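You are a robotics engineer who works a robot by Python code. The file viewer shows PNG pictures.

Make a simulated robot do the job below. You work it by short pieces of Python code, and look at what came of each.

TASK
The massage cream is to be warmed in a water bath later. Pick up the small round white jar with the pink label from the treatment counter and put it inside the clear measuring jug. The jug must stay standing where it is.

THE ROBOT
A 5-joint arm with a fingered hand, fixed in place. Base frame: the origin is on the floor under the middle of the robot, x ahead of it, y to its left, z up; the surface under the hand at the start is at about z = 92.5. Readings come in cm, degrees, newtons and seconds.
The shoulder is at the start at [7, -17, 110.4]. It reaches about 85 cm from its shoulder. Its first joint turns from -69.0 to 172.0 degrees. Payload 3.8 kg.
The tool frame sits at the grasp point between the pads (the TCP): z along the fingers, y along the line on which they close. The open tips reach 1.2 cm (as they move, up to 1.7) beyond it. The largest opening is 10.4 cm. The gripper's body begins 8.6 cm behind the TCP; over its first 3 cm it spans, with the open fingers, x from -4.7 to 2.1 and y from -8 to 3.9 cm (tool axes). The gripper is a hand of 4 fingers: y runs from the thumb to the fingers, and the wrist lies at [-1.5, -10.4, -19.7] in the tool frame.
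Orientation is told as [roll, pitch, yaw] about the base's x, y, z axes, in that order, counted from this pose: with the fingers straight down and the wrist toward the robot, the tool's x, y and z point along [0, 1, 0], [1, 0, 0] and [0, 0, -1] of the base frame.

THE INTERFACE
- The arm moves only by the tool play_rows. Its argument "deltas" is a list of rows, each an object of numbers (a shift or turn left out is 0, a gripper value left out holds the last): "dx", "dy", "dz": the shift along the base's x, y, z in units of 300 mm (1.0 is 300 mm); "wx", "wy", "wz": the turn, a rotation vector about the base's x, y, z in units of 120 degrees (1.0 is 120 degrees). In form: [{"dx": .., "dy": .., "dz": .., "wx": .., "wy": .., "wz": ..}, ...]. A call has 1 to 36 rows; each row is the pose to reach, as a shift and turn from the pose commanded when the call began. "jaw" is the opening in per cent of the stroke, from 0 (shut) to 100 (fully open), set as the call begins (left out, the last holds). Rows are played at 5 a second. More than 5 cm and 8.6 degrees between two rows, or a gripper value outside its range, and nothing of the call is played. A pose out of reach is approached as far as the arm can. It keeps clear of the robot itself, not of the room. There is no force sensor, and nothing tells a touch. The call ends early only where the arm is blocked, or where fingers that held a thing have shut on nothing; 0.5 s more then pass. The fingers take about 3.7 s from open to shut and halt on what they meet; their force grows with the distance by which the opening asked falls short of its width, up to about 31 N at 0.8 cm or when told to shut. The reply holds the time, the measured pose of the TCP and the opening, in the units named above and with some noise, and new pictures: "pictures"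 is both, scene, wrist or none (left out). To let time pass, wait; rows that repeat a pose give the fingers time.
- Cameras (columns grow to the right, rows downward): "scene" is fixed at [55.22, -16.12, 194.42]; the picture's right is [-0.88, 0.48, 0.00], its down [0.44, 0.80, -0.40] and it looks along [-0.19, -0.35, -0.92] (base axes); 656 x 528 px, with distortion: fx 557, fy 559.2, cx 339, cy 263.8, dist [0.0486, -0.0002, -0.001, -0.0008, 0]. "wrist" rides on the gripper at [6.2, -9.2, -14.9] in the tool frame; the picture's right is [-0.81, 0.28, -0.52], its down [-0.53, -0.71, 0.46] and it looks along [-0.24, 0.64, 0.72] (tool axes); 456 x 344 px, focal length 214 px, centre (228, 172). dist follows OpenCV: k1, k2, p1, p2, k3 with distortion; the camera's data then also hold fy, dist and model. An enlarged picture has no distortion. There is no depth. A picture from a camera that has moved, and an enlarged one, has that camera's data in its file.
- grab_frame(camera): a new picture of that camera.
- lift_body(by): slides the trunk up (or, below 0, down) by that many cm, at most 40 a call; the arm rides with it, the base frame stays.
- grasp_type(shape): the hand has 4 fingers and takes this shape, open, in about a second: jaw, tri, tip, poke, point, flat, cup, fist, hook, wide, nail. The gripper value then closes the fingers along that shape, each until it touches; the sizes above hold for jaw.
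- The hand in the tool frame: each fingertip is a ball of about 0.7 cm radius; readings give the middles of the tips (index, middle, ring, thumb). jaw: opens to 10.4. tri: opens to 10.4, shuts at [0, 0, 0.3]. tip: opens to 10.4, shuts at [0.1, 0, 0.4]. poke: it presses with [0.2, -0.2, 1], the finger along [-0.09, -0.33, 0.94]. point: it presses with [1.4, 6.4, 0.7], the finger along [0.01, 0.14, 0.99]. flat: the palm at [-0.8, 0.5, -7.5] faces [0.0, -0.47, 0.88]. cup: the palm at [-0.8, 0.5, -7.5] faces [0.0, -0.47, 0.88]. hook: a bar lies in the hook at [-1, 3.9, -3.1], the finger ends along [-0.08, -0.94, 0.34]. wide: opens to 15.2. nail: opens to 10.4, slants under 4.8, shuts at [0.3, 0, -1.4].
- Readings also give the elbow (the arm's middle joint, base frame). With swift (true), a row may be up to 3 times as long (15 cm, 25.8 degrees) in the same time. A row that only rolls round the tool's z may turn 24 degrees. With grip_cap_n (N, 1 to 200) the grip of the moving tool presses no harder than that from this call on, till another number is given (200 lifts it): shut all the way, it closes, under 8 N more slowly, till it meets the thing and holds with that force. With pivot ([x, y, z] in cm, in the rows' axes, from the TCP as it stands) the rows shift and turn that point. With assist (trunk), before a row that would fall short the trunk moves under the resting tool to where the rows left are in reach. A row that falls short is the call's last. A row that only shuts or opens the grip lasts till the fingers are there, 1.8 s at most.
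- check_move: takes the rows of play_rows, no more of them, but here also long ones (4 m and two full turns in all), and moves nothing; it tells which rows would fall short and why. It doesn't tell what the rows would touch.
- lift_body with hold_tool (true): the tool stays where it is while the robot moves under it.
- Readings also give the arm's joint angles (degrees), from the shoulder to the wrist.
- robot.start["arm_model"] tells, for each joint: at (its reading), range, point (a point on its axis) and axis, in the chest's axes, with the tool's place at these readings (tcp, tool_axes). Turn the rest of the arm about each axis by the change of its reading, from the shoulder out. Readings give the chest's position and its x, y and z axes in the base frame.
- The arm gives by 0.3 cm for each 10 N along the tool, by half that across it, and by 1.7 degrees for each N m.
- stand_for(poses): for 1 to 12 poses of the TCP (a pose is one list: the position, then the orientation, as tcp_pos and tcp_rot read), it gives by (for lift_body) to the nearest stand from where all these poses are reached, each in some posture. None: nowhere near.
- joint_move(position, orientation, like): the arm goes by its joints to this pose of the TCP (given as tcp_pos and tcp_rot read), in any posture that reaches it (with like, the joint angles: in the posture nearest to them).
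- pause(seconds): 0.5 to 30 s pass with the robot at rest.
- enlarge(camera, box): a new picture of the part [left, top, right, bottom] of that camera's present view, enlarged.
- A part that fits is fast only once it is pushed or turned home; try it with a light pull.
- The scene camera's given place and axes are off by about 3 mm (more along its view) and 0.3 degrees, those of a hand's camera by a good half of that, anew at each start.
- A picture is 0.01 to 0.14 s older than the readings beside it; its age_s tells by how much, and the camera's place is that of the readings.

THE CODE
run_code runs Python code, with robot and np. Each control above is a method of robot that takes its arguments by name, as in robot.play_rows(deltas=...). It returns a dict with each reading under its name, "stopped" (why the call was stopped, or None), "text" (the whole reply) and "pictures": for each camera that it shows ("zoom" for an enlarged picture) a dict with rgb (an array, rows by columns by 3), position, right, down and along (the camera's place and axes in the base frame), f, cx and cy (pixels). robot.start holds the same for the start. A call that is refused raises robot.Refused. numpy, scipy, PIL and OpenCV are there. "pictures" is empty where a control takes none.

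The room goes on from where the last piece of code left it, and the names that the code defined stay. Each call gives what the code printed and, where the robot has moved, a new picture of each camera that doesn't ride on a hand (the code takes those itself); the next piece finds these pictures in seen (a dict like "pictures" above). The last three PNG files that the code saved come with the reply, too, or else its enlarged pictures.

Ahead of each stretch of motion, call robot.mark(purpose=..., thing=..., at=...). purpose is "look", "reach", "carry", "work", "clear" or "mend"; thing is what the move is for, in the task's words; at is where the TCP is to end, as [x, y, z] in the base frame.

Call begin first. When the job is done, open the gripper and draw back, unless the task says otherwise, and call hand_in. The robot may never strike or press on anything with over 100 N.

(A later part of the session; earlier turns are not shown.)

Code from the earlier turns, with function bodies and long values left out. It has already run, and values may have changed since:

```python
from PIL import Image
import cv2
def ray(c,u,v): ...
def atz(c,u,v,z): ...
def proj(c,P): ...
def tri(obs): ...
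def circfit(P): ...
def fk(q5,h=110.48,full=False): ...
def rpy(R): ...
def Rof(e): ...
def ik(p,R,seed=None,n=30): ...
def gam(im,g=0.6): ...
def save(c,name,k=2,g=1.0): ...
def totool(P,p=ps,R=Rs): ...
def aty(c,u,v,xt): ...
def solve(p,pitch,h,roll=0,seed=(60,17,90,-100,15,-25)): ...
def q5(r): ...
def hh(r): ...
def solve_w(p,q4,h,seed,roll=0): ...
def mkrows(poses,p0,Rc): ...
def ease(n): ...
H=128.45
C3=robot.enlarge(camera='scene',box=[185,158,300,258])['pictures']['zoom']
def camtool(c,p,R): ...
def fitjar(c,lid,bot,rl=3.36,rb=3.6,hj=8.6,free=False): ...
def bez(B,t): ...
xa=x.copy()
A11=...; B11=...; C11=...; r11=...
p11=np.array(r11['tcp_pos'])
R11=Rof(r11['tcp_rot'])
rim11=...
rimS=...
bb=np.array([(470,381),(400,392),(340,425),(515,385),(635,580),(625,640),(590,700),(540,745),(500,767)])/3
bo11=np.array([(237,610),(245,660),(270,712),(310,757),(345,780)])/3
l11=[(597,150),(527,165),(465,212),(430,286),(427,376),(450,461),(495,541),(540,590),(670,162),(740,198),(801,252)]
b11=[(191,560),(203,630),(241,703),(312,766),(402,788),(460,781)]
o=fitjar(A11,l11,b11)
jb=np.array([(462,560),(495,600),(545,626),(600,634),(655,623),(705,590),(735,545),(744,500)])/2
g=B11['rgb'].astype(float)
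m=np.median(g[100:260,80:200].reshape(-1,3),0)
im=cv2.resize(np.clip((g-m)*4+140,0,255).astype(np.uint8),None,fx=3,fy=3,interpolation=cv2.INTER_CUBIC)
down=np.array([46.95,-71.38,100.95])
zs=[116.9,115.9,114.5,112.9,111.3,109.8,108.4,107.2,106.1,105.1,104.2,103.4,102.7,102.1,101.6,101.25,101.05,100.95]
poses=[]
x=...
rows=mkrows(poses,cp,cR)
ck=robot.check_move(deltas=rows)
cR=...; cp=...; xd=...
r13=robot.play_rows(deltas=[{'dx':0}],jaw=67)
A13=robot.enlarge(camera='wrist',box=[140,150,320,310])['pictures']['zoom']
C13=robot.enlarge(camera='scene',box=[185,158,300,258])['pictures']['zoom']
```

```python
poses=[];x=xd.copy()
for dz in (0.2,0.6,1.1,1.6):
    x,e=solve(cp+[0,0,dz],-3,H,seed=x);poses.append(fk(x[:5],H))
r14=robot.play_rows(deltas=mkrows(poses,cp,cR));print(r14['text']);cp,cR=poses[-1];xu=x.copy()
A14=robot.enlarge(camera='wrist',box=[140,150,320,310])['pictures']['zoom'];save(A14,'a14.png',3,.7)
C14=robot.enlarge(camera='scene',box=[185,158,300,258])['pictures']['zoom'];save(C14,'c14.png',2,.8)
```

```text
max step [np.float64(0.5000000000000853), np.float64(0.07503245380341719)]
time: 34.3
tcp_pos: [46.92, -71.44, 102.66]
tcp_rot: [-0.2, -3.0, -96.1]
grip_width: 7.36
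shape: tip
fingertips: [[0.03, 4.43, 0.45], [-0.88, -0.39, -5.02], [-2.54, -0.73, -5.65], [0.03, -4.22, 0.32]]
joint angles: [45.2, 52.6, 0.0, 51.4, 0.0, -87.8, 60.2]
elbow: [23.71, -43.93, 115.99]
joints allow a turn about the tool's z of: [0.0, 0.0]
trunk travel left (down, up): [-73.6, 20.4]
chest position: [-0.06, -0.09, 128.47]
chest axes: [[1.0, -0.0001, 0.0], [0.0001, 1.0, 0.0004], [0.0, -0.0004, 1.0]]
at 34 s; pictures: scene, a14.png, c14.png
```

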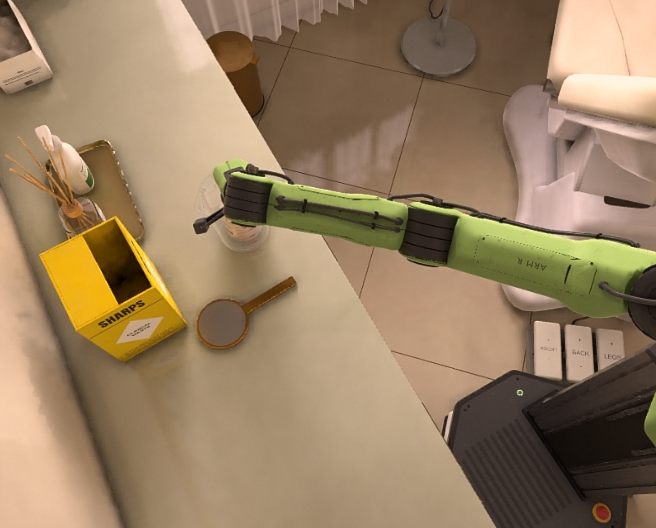

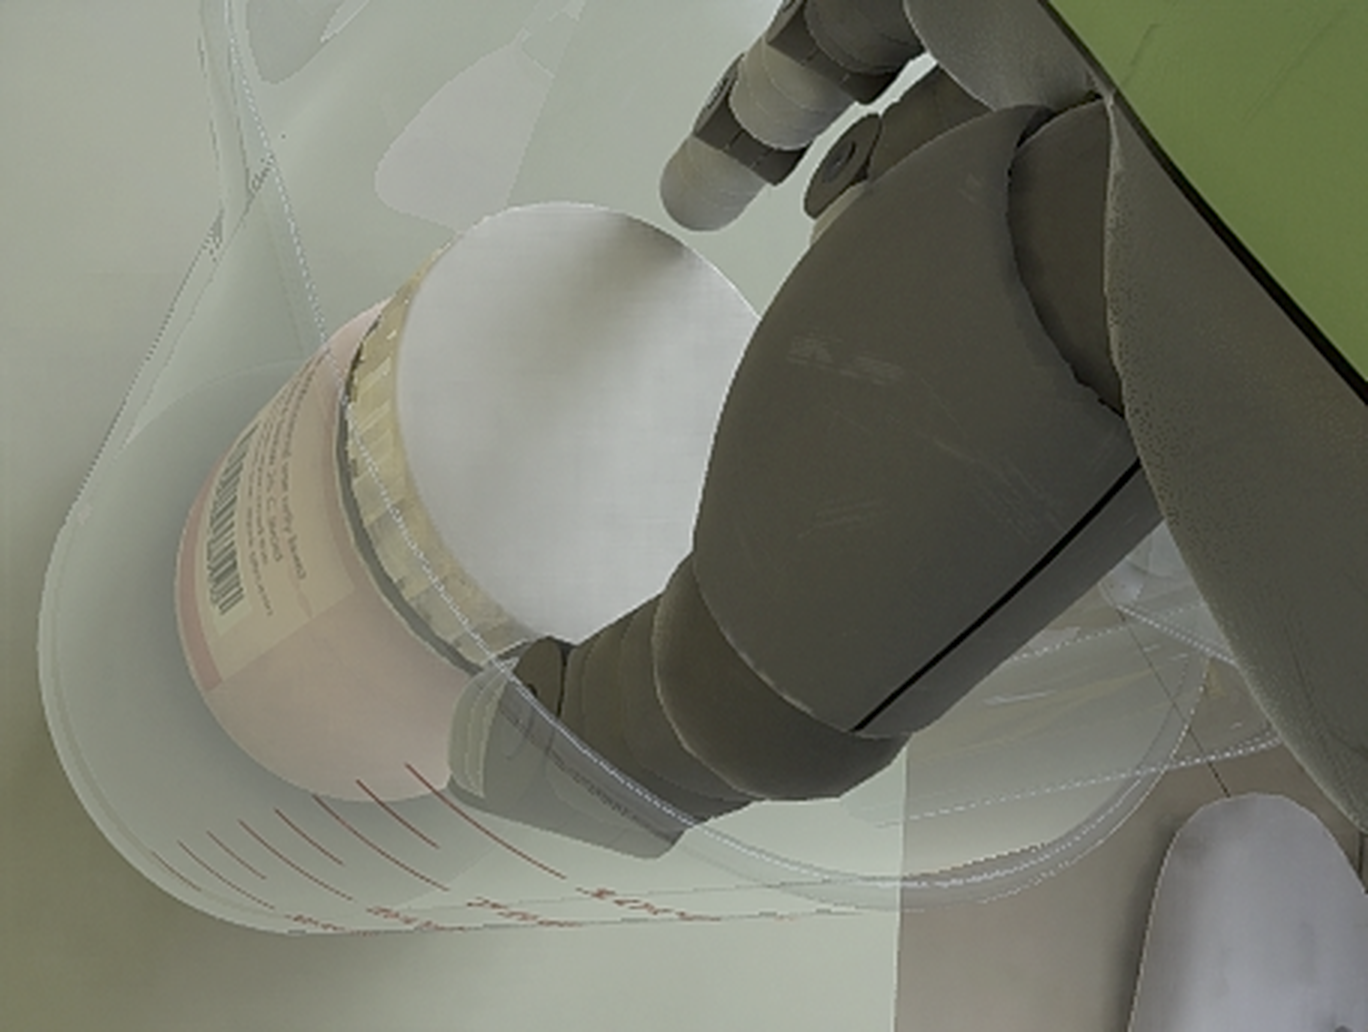

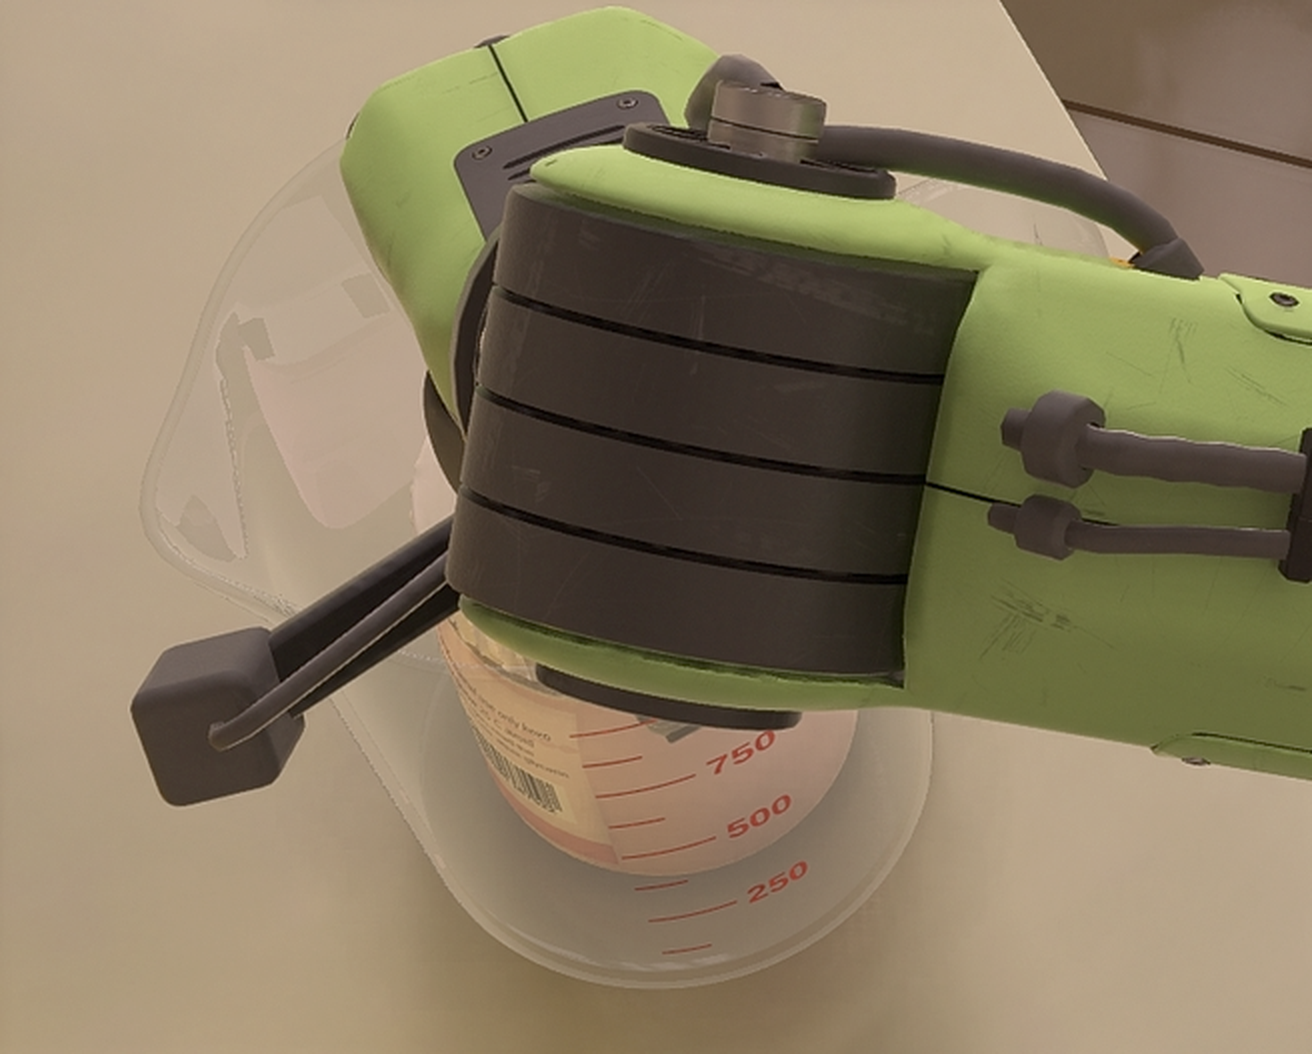

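```python
poses=[];x=xu.copy()
for dz in (0.5,1.4,2.6,4.0,5.6,7.2,8.4):
    x,e=solve(cp+[0,0,dz],-3,H,seed=x);poses.append(fk(x[:5],H))
r15=robot.play_rows(deltas=mkrows(poses,cp,cR));print(r15['text']);cp,cR=poses[-1]
if r15['stopped'] is None and r15['tcp_pos'][2]>110:
    poses=[]
    for t in ease(8):
        x,e=solve(cp+np.array([-1,1.5,12])*t,-3,H,seed=x);poses.append(fk(x[:5],H))
    print(x)
    robot.mark(purpose='clear',thing='white jar in the clear measuring jug',at=[float(v) for v in poses[-1][0]])
    r16=robot.play_rows(deltas=mkrows(poses,cp,cR),jaw=100,pictures='wrist');print(r16['text']);cp,cR=poses[-1]
    save(r16['pictures']['wrist'],'w16.png',3,.8)
C16=robot.enlarge(camera='scene',box=[185,158,300,258])['pictures']['zoom'];save(C16,'c16.png',2,.9)
```

```text
max step [np.float64(1.600000000000307), np.float64(1.1380943460347108)]
time: 36.5
tcp_pos: [46.87, -71.21, 111.03]
tcp_rot: [-0.1, -2.8, -91.8]
grip_width: 7.12
shape: tip
fingertips: [[0.0, 4.15, 0.44], [-0.95, -0.38, -4.7], [-2.49, -0.7, -5.46], [0.02, -4.3, 0.34]]
joint angles: [52.8, 55.2, 0.0, 56.2, 0.0, -94.8, 50.6]
elbow: [23.97, -44.45, 119.16]
joints allow a turn about the tool's z of: [0.0, 0.0]
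trunk travel left (down, up): [-73.6, 20.4]
chest position: [0.1, -0.07, 128.35]
chest axes: [[1.0, 0.0, 0.0], [0.0, 1.0, 0.0003], [0.0, -0.0003, 1.0]]
[  66.65   57.1    61.82 -102.97   31.18  -79.7 ]
max step [np.float64(2.2278479361280343), np.float64(2.4714905078189737)]
time: 38.5
tcp_pos: [45.88, -69.93, 123.03]
tcp_rot: [0.0, -2.9, -79.6]
grip_width: 9.19
shape: tip
fingertips: [[-0.06, 5.95, 0.21], [-0.95, -0.38, -4.7], [-2.49, -0.7, -5.46], [0.06, -5.95, 0.18]]
joint angles: [66.8, 57.1, 0.0, 62.1, 0.0, -103.3, 31.0]
elbow: [25.13, -45.48, 123.58]
joints allow a turn about the tool's z of: [0.0, 0.0]
trunk travel left (down, up): [-73.6, 20.4]
chest position: [0.1, -0.07, 128.35]
chest axes: [[1.0, 0.0, 0.0], [0.0, 1.0, 0.0003], [0.0, -0.0003, 1.0]]
at 40 s; pictures: scene, w16.png, c16.png
```

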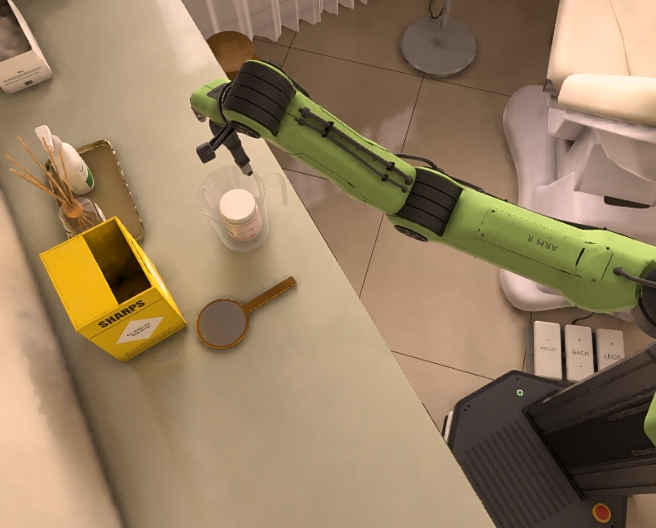

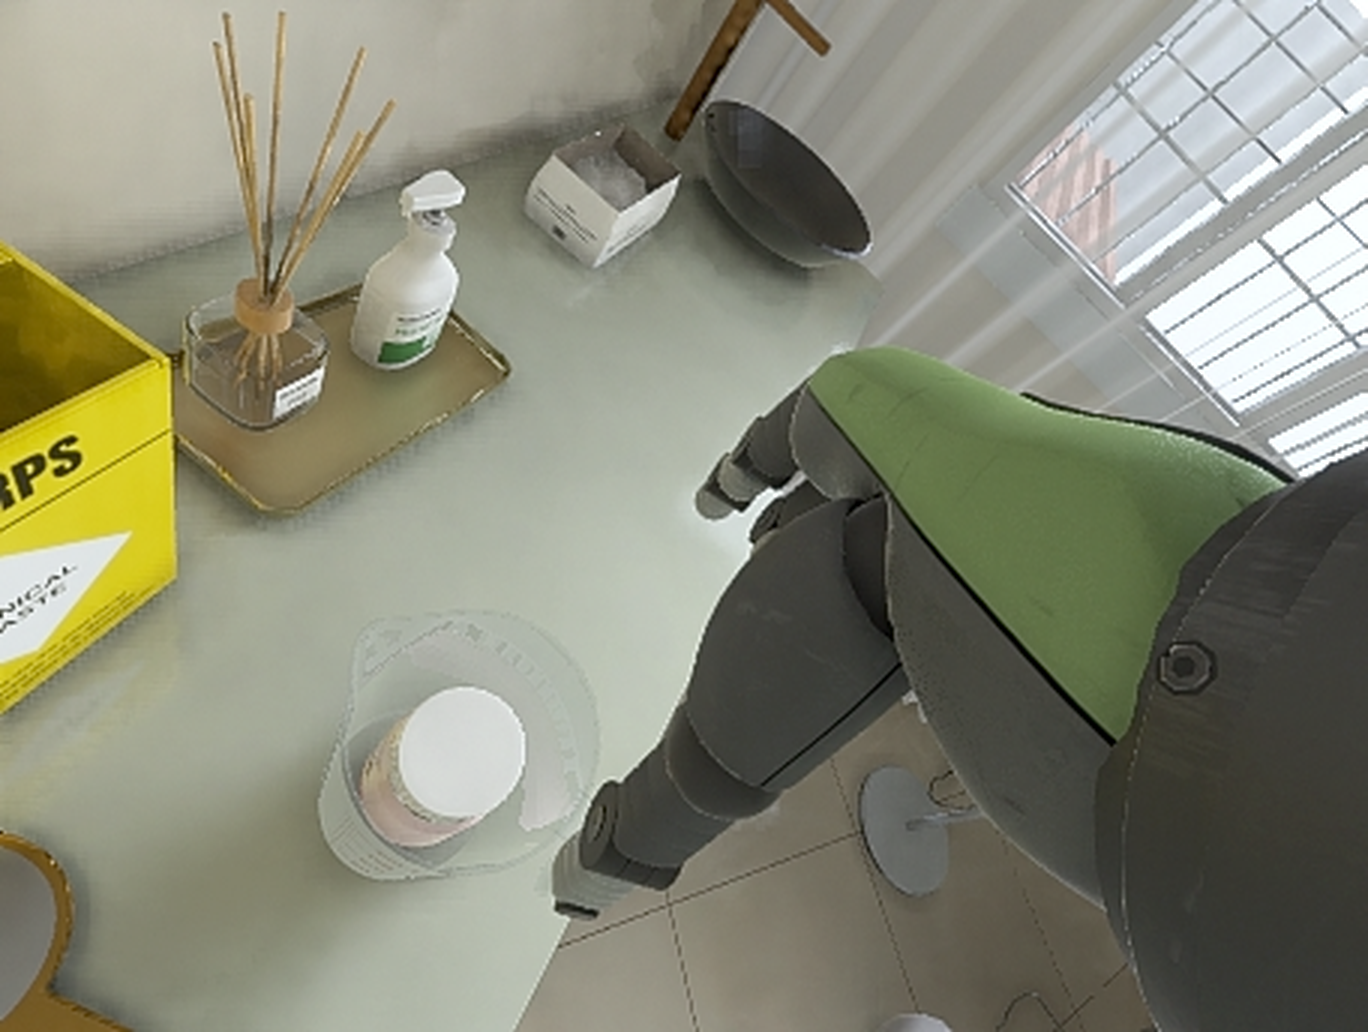

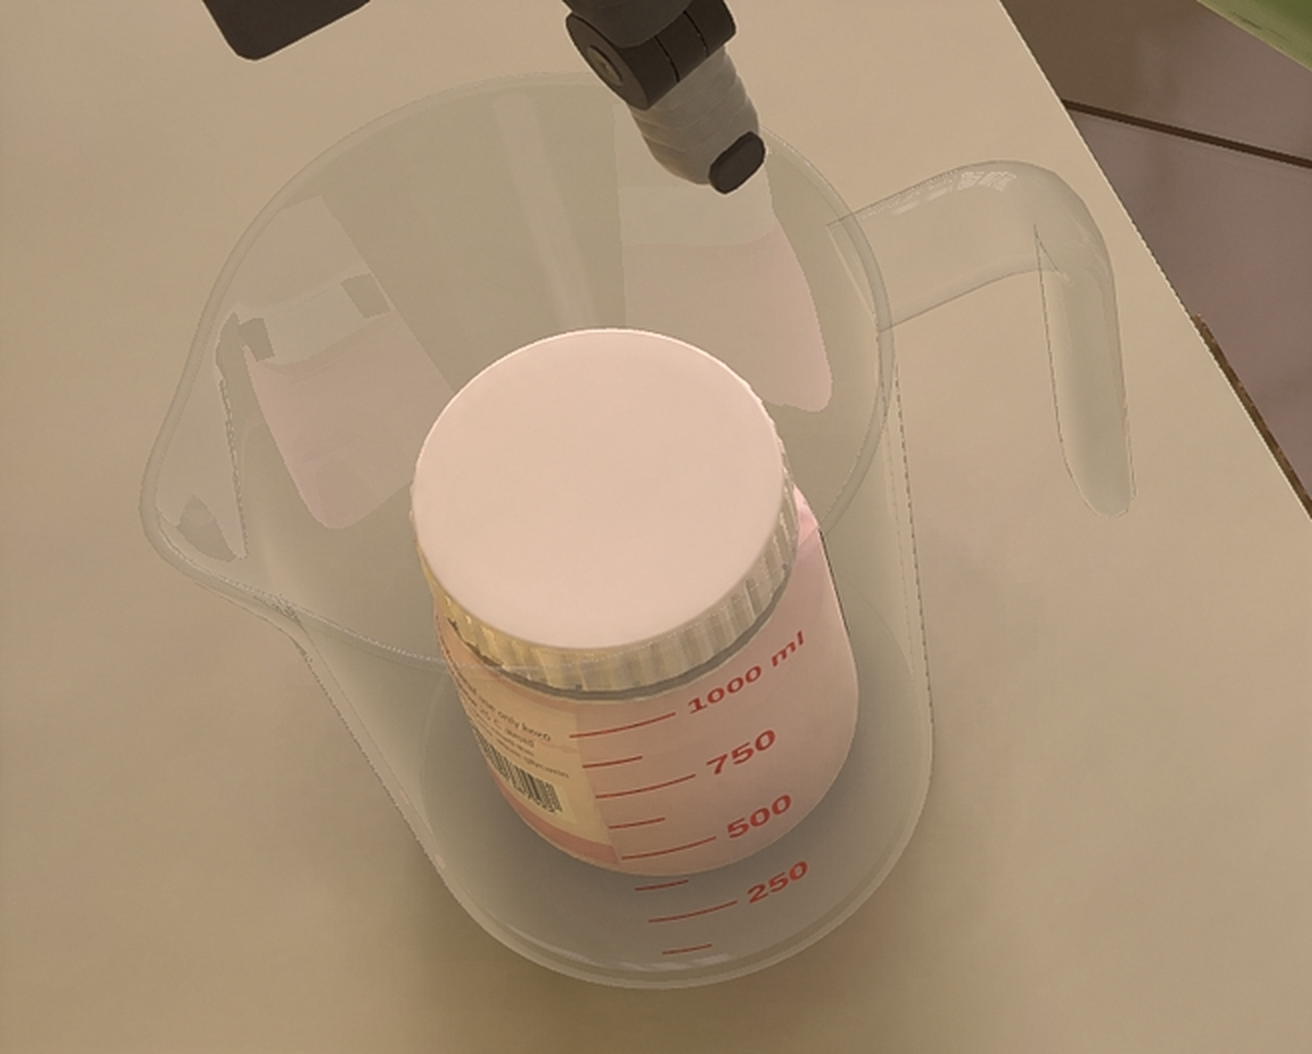

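Request:
hand_in()

```text
Handed in.
```

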